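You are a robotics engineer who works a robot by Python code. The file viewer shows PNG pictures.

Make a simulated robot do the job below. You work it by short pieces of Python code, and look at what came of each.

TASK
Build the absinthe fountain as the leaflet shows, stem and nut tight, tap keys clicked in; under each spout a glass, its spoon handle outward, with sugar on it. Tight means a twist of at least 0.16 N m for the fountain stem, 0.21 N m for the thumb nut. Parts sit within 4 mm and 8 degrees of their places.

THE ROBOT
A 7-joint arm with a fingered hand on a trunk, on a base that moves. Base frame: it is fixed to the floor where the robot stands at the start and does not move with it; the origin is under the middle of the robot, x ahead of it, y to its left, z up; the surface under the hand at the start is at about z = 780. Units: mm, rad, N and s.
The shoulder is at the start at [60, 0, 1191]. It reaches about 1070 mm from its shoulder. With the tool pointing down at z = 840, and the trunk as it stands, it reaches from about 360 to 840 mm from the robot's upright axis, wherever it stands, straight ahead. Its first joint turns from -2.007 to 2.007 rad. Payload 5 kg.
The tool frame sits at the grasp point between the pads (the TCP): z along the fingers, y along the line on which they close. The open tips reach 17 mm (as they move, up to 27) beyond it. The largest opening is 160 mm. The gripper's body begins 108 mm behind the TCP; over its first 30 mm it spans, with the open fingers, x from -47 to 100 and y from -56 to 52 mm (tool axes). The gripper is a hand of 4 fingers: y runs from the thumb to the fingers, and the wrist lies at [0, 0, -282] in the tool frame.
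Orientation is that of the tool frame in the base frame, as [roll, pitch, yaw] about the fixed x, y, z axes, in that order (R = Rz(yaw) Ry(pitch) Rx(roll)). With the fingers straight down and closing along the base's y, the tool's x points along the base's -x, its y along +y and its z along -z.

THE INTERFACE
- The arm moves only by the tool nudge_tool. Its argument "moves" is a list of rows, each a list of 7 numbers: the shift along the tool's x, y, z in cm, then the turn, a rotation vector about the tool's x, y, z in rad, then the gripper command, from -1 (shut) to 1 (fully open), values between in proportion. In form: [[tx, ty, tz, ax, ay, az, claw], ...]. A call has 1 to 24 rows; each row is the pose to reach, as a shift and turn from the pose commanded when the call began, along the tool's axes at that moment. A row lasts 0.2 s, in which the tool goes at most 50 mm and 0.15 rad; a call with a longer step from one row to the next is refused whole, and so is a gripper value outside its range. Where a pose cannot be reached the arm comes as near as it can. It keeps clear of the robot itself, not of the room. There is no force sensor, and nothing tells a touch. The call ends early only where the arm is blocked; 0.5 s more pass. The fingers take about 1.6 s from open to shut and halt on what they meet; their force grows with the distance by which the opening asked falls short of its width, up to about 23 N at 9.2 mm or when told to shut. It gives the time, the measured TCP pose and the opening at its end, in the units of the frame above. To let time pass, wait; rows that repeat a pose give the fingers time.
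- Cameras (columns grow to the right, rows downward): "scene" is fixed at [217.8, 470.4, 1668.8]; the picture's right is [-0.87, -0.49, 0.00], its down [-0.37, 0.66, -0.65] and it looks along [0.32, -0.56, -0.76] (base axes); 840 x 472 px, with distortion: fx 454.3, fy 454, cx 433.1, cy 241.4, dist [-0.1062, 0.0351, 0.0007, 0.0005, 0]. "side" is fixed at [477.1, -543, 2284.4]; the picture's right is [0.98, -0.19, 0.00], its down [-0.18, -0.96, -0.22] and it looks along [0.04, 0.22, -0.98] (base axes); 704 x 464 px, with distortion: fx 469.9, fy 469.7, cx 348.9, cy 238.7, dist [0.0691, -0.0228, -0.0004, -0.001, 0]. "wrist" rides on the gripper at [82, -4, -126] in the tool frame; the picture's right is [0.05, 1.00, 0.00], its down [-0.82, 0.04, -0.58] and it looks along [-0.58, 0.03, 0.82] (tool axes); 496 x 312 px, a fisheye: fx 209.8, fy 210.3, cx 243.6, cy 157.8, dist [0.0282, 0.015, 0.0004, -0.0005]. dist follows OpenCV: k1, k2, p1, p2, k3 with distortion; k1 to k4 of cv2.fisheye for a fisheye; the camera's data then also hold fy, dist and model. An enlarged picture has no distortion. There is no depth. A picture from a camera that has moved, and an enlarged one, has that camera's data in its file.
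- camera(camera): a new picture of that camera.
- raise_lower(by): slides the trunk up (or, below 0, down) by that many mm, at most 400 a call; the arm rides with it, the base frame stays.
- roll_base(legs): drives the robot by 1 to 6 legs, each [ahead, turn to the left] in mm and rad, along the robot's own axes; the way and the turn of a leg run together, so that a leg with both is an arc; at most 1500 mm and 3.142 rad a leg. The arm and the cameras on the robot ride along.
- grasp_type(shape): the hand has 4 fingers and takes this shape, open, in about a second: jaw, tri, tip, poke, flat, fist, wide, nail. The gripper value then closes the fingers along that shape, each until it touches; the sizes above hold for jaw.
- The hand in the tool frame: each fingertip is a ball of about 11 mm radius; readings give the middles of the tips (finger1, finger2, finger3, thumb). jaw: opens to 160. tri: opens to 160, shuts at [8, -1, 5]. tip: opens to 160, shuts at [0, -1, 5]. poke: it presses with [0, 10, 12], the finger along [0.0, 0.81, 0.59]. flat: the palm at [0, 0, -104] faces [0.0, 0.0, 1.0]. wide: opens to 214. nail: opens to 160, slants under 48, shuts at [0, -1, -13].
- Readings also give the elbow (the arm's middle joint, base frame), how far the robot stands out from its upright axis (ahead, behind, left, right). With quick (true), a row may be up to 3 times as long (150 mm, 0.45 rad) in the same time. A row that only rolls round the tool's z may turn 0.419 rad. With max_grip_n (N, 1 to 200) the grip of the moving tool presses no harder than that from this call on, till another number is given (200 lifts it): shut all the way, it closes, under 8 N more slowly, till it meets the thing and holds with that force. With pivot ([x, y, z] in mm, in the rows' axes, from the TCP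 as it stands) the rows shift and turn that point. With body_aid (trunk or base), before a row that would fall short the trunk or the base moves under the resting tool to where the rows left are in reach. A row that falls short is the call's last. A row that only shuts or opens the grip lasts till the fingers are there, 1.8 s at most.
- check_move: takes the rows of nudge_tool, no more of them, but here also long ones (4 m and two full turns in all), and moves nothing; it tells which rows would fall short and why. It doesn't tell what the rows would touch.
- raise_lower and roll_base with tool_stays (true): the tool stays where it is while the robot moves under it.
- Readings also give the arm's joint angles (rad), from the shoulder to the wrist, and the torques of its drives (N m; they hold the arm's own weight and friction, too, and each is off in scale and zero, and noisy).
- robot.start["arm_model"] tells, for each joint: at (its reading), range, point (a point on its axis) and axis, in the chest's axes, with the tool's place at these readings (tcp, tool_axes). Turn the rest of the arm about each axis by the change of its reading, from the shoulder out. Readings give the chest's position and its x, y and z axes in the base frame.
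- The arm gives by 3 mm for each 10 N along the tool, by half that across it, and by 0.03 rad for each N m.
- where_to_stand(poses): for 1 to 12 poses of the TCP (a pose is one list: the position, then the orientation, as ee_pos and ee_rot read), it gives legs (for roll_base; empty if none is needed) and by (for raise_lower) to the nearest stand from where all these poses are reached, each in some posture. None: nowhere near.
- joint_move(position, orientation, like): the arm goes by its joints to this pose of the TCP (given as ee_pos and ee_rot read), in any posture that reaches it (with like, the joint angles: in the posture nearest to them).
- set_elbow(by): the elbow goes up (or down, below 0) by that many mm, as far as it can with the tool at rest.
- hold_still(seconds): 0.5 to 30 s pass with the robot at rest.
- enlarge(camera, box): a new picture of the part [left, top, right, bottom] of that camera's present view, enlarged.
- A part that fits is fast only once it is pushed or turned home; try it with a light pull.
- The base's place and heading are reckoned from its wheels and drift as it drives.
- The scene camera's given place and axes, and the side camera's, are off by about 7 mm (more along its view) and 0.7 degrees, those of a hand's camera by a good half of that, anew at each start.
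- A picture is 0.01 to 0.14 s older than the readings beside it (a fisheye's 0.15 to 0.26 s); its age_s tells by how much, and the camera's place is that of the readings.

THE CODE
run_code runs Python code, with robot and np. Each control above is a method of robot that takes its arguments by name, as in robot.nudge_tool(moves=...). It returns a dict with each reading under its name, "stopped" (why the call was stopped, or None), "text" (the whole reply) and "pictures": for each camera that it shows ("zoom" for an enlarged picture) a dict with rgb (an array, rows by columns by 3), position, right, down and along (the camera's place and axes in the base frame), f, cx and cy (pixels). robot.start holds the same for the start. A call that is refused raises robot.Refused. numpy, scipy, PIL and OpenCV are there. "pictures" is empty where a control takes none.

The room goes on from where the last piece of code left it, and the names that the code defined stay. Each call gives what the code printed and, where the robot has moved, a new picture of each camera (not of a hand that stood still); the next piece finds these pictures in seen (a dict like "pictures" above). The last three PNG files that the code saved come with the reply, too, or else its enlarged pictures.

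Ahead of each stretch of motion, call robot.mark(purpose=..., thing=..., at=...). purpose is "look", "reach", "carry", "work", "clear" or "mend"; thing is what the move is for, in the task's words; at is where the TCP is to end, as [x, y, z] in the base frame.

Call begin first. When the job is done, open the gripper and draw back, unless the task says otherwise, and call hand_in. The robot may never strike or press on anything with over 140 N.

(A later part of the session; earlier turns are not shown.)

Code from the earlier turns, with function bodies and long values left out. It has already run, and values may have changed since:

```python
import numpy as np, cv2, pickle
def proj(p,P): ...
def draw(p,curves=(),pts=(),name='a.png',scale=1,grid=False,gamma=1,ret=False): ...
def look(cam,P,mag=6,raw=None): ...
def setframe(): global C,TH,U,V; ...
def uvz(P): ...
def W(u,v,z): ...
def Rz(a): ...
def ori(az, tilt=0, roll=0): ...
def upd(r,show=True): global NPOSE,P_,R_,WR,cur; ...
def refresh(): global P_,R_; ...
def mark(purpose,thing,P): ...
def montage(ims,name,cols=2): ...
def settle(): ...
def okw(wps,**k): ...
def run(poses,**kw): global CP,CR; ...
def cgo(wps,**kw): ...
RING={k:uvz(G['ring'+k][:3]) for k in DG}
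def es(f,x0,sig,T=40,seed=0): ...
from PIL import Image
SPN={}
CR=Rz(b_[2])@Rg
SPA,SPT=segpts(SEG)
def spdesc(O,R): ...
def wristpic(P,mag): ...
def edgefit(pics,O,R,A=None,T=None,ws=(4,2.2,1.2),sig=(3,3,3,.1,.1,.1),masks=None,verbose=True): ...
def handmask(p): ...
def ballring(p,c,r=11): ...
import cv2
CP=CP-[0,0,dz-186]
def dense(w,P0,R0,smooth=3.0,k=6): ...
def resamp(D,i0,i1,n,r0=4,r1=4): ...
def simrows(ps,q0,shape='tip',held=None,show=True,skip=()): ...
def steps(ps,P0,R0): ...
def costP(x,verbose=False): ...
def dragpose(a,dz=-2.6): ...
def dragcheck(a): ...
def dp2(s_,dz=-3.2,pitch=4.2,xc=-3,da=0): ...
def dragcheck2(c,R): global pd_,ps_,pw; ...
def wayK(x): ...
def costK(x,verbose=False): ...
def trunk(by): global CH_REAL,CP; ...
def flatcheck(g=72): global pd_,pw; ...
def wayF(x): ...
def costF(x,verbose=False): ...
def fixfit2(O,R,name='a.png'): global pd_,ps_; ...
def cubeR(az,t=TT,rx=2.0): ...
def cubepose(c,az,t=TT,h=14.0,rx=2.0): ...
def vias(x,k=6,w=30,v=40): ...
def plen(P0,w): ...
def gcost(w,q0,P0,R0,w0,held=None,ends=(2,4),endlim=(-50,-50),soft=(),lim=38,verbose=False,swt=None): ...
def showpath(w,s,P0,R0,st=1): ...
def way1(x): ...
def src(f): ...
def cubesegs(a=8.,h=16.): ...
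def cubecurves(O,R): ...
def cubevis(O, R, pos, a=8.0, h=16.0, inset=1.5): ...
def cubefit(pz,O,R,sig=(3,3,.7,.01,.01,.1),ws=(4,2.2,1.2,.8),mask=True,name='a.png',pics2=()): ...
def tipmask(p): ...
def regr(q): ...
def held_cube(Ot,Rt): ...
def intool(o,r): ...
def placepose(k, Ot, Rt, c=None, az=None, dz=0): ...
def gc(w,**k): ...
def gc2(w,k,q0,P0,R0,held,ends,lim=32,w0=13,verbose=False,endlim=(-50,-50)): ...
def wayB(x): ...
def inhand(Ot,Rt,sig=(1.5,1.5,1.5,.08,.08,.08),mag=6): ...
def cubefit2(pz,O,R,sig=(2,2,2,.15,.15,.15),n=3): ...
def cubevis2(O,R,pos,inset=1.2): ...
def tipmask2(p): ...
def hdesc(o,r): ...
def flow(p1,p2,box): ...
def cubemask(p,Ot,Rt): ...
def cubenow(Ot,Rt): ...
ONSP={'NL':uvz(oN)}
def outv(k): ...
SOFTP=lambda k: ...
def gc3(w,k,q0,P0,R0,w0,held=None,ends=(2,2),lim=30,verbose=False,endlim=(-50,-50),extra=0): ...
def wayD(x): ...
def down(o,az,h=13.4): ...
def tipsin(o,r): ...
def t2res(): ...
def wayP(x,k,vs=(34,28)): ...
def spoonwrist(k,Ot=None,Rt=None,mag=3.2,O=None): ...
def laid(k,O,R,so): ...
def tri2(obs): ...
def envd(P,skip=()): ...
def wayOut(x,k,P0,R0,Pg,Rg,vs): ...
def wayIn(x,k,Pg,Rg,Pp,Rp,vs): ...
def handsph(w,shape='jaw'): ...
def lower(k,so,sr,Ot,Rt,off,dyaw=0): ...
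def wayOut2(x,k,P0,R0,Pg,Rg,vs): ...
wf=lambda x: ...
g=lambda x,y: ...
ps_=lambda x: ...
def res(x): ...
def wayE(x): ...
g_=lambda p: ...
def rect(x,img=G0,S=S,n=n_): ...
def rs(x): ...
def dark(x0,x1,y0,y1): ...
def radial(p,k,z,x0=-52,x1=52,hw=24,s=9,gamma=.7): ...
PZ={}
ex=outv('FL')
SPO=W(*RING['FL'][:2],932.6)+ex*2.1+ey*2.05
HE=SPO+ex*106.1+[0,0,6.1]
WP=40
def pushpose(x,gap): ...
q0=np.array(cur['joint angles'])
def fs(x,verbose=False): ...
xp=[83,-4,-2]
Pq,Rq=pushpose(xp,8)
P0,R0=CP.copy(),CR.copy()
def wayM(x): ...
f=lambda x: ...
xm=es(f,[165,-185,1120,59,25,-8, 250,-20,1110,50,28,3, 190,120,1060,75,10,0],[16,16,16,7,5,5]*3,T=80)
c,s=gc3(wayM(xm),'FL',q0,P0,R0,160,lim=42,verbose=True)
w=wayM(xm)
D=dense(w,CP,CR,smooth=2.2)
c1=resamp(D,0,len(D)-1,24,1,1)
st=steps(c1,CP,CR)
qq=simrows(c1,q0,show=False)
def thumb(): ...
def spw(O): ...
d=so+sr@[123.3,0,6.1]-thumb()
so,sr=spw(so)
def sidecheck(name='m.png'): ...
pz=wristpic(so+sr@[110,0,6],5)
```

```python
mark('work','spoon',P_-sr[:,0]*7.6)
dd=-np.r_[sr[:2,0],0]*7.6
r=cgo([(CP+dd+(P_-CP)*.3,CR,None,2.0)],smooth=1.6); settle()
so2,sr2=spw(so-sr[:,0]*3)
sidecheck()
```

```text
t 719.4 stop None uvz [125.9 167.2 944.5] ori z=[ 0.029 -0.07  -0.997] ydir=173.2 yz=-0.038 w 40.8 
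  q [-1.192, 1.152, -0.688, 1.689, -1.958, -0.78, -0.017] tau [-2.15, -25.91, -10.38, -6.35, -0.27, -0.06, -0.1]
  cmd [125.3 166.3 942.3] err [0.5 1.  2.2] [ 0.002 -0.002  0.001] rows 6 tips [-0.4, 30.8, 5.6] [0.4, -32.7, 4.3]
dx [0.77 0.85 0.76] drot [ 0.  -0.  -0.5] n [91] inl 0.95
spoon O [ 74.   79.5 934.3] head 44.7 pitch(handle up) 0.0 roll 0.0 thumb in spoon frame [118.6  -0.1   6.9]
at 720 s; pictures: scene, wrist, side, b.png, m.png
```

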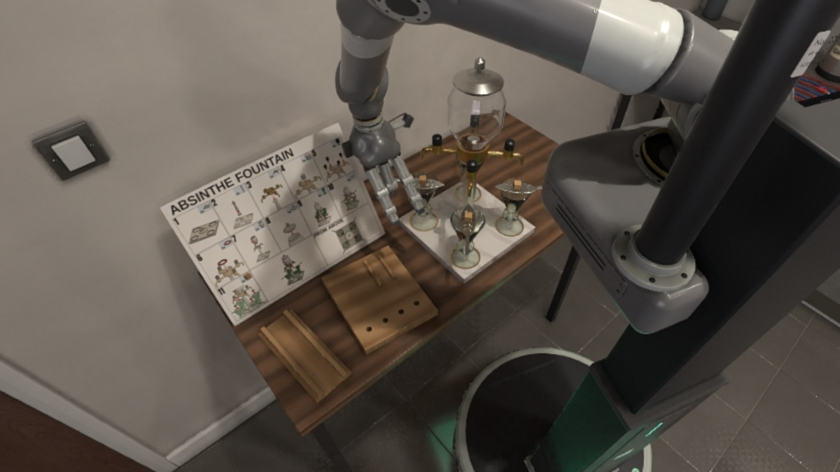

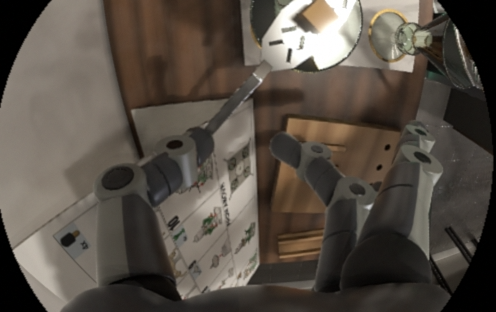

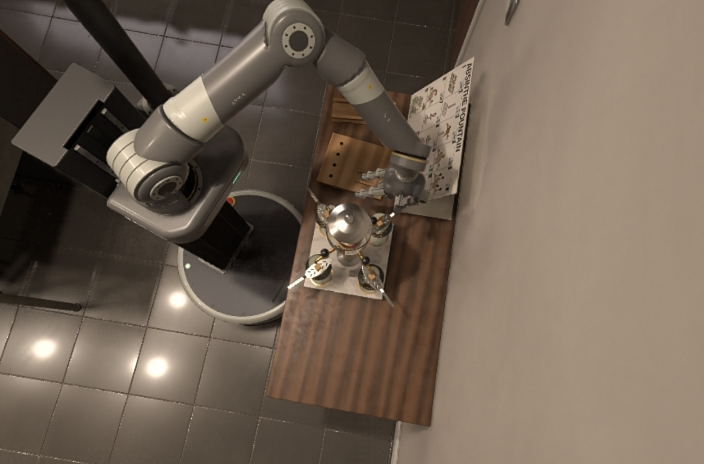

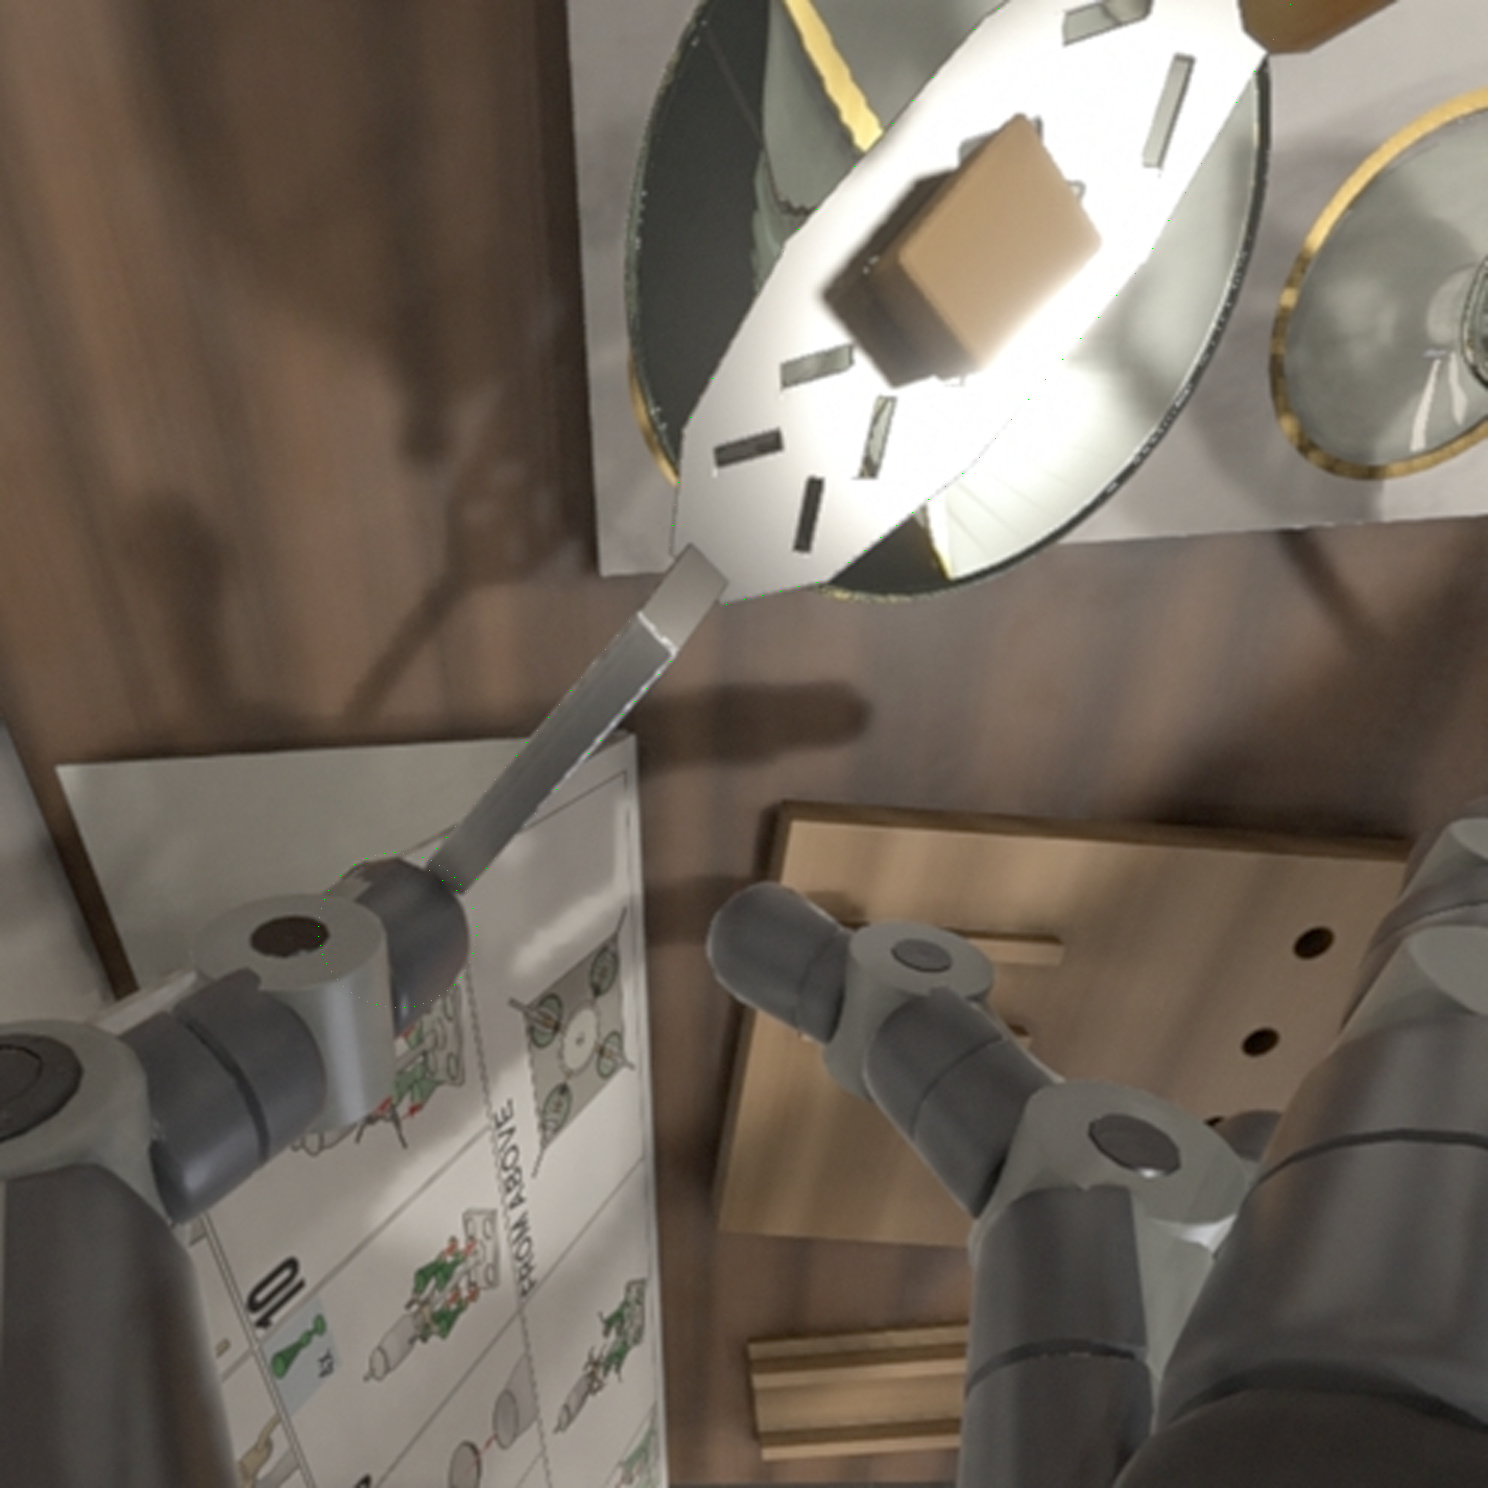

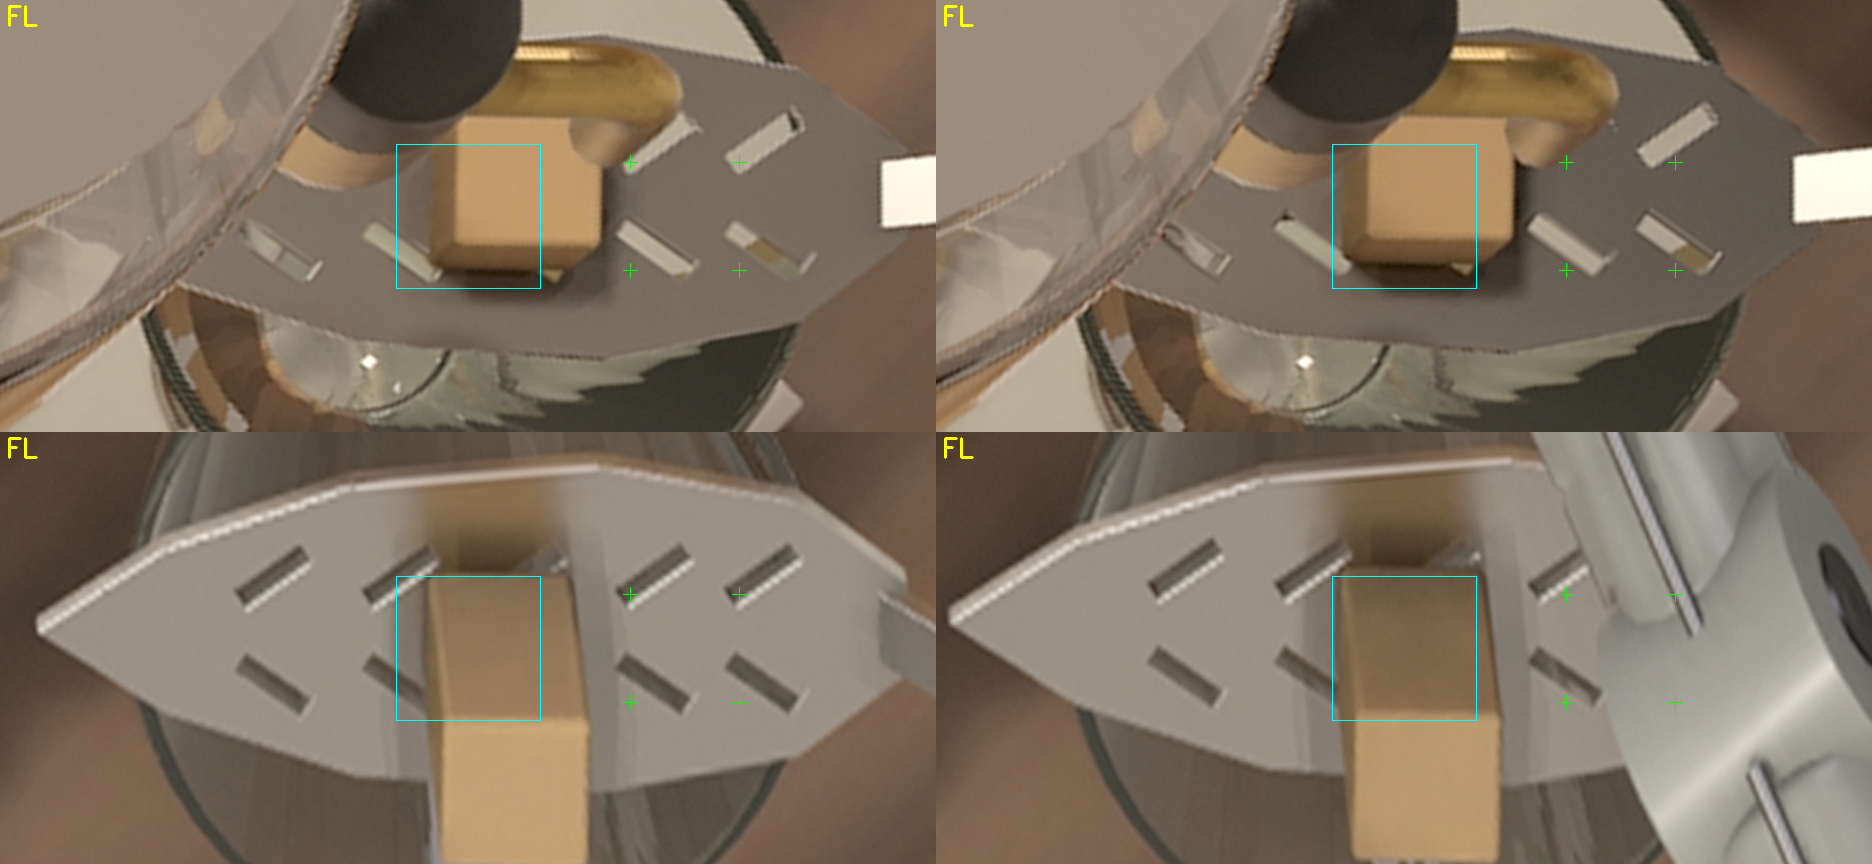

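```python
q0=np.array(cur['joint angles']); P0,R0=CP.copy(),CR.copy()
SPN['FL']=(np.array([111.,114.5,935.]),np.array([146.5,151.5,939.]))
ONSP['FL']=np.array([77.5,80.5,932.])
Pa=CP+ex*8+[0,0,1]
Pe,Re=W(15,345,1050),ori(83,5,0)
w=[(Pa,CR,None,4),(Pa+ex*1+[0,0,45],CR,None,16),(W(100,240,1025),ori(83,0,0),WP+15,30),(Pe,Re,160,34)]
c,s=gc3(w,'FL',q0,P0,R0,WP,lim=40,verbose=True); showpath(w,s,P0,R0); print(okw(w))
```

```text
rows 16 err 0.4 marg 0.42 q [-1.54  0.86 -0.7   1.86 -1.97 -0.84  0.26] sw -30 dqmax 0.04 [(28, 2, 'thumb/leaflet'), (36, 0, 'cam/tapFL')]
0 [126. 167. 943.] min -2 thumb spoonFL [-1.19  1.16 -0.69  1.68 -1.96 -0.78 -0.01]
1 [128. 169. 943.] min 1 thumb spoonFL [-1.19  1.16 -0.69  1.68 -1.96 -0.79 -0.  ]
2 [130. 171. 945.] min 4 thumb spoonFL [-1.19  1.16 -0.69  1.67 -1.96 -0.8   0.01]
3 [131. 172. 954.] min 9 thumb spoonFL [-1.2   1.14 -0.7   1.67 -1.97 -0.81  0.02]
4 [132. 173. 969.] min 17 thumb spoonFL [-1.21  1.12 -0.72  1.68 -1.98 -0.83  0.04]
5 [131. 174. 984.] min 28 thumb spoonFL [-1.22  1.09 -0.73  1.69 -2.   -0.85  0.05]
6 [124. 189. 997.] min 44 thumb spoonFL [-1.25  1.06 -0.74  1.71 -2.   -0.88  0.08]
7 [ 113.  212. 1010.] min 66 thumb spoonFL [-1.28  1.03 -0.74  1.72 -2.   -0.9   0.12]
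8 [ 102.  234. 1021.] min 82 thumb leaflet [-1.31  1.   -0.73  1.73 -2.   -0.92  0.15]
9 [  88.  254. 1028.] min 92 thumb leaflet [-1.35  0.97 -0.73  1.76 -1.99 -0.91  0.17]
10 [  73.  273. 1033.] min 99 thumb leaflet [-1.39  0.94 -0.72  1.78 -1.99 -0.9   0.19]
11 [  58.  292. 1037.] min 106 thumb leaflet [-1.42  0.92 -0.72  1.81 -1.98 -0.88  0.2 ]
12 [  43.  311. 1042.] min 114 thumb leaflet [-1.46  0.9  -0.71  1.83 -1.98 -0.87  0.22]
13 [  28.  329. 1046.] min 121 thumb leaflet [-1.5   0.88 -0.71  1.85 -1.97 -0.85  0.24]
14 [  17.  343. 1049.] min 127 thumb leaflet [-1.53  0.87 -0.7   1.86 -1.97 -0.84  0.26]
15 [  15.  345. 1050.] min 127 thumb leaflet [-1.54  0.86 -0.7   1.86 -1.97 -0.84  0.26]
(True, 'every row is in reach')
at 720 s; pictures: scene, wrist, side
```

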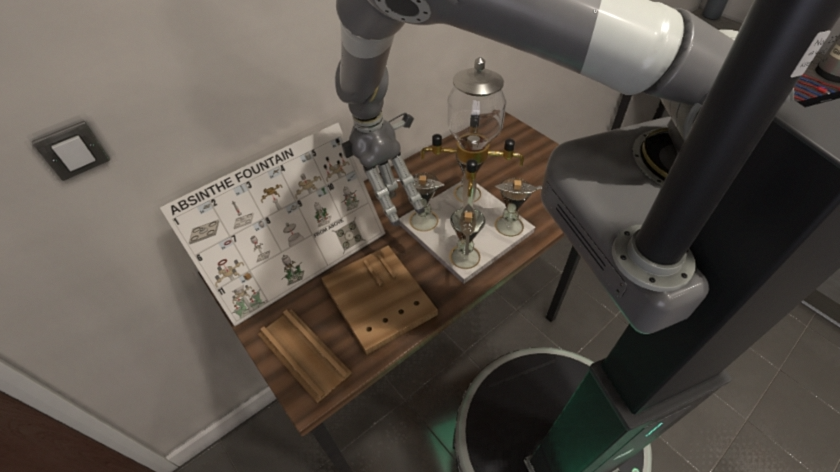

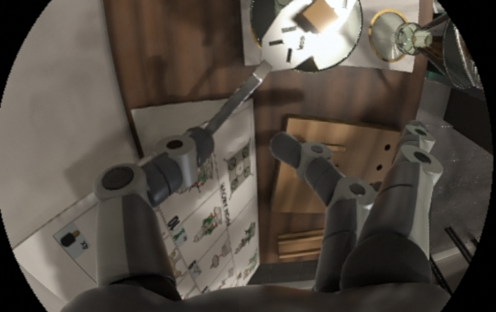

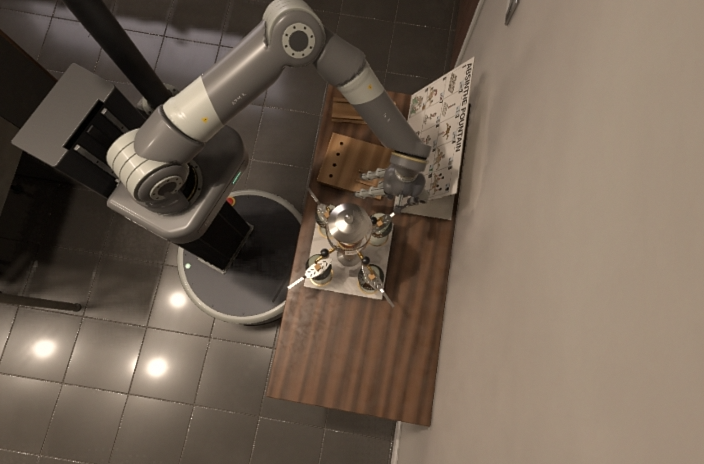

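```python
mark('clear','spoon',Pe)
r=cgo(w)
settle()
print(r if not isinstance(r,dict) else {k:r[k] for k in r if k in ('stopped','ee_pos','ee_rot','time','opening')})
```

```text
t 723.6 stop None uvz [  16.1  344.9 1049.7] ori z=[ 0.015  0.083 -0.996] ydir=172.7 yz=-0.005 w 157.6 
  q [-1.536, 0.862, -0.7, 1.866, -1.974, -0.836, 0.267] tau [-1.04, -23.54, -8.43, -8.36, 0.02, -0.22, -0.13]
  cmd [  15.  345. 1050.] err [ 1.1 -0.1 -0.3] [-0.004 -0.004 -0.005] rows 16 tips [0.5, 86.3, 7.2] [-0.5, -89.9, 4.4]
{'stopped': None, 'ee_pos': [662.2, 39.1, 1049.7], 'ee_rot': [-3.137, 0.084, -2.073]}
at 724 s; pictures: scene, wrist, side
```

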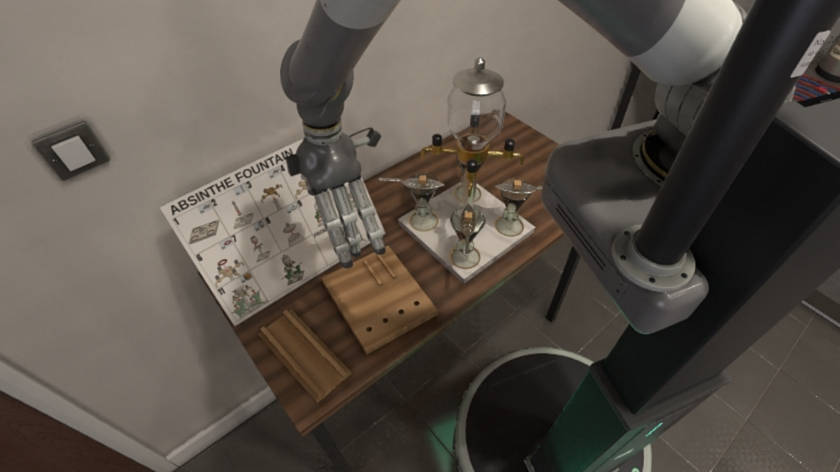

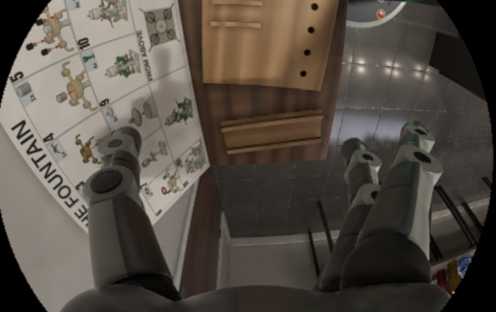

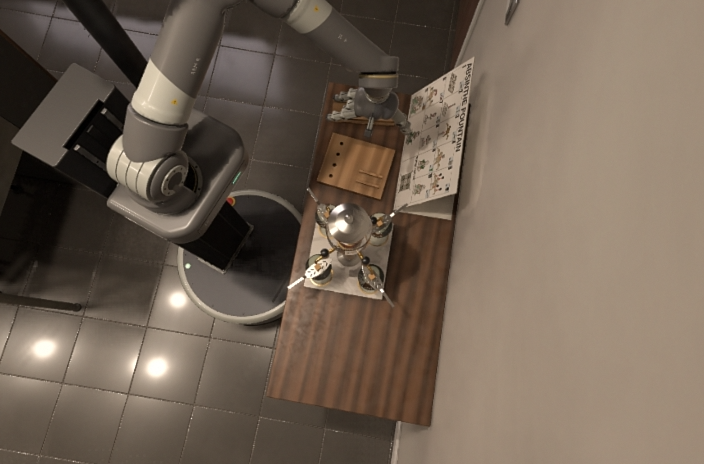

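```python
from PIL import Image
a=look('scene',W(0,0,1010),2.1)
b=look('side',W(0,0,950),3.6)
print(type(a), a.keys() if isinstance(a,dict) else None)
Image.fromarray(a['rgb']).save('final_scene.png')
Image.fromarray(b['rgb']).save('final_side.png')
import inspect
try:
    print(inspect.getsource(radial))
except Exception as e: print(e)
print(RING)
```

```text
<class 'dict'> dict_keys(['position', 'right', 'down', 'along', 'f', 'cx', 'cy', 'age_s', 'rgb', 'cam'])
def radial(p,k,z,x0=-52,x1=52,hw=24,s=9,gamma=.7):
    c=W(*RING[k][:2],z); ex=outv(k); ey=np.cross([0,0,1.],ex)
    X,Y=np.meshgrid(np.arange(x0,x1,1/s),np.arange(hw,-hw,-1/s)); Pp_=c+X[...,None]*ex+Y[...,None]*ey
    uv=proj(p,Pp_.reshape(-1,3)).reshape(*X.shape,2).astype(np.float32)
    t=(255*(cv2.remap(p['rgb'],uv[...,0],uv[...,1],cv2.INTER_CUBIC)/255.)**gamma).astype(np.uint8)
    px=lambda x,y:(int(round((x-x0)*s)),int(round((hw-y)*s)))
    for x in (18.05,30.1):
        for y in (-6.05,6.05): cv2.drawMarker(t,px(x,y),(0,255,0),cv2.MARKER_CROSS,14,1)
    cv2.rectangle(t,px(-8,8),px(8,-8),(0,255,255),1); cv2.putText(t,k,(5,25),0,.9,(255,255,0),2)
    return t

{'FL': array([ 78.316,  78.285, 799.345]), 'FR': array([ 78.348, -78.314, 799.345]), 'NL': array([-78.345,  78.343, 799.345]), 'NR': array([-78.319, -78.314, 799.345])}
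at 724 s; pictures: final_scene.png, final_side.png
```

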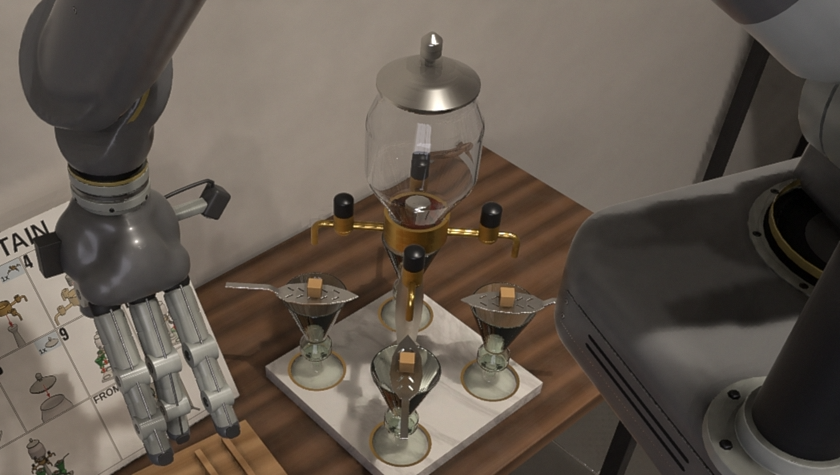

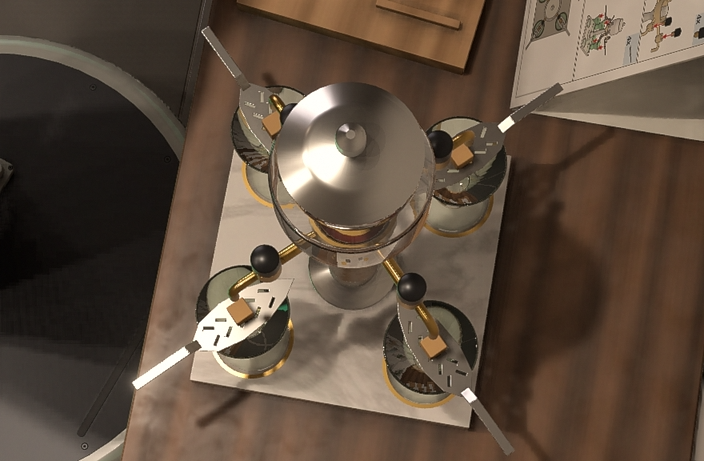

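```python
rows_=[]
for k in ('FL','FR','NL','NR'):
    ims=[]
    for cam in ('side','scene'):
        p=look(cam,W(*RING[k][:2],932),12)
        ims.append(radial(p,k,932.4,s=6))
    rows_.append(np.hstack(ims))
Image.fromarray(np.vstack(rows_)).save('final_radial.png')
```

```text
at 724 s; pictures: final_radial.png
```

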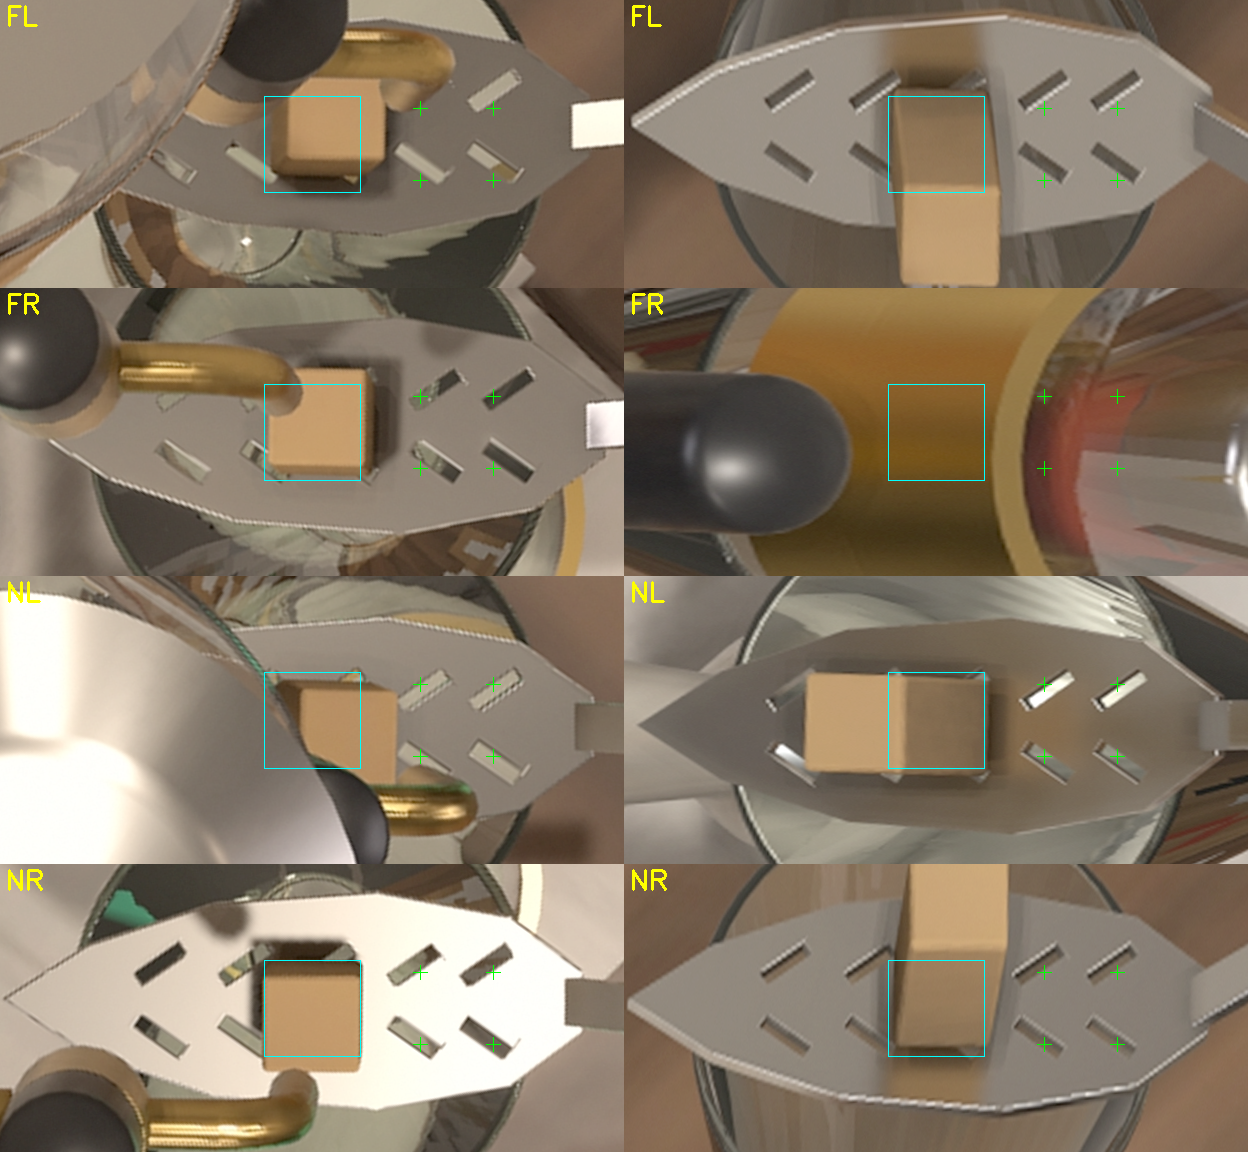

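Request:
hand_in()

```text
Handed in.
```

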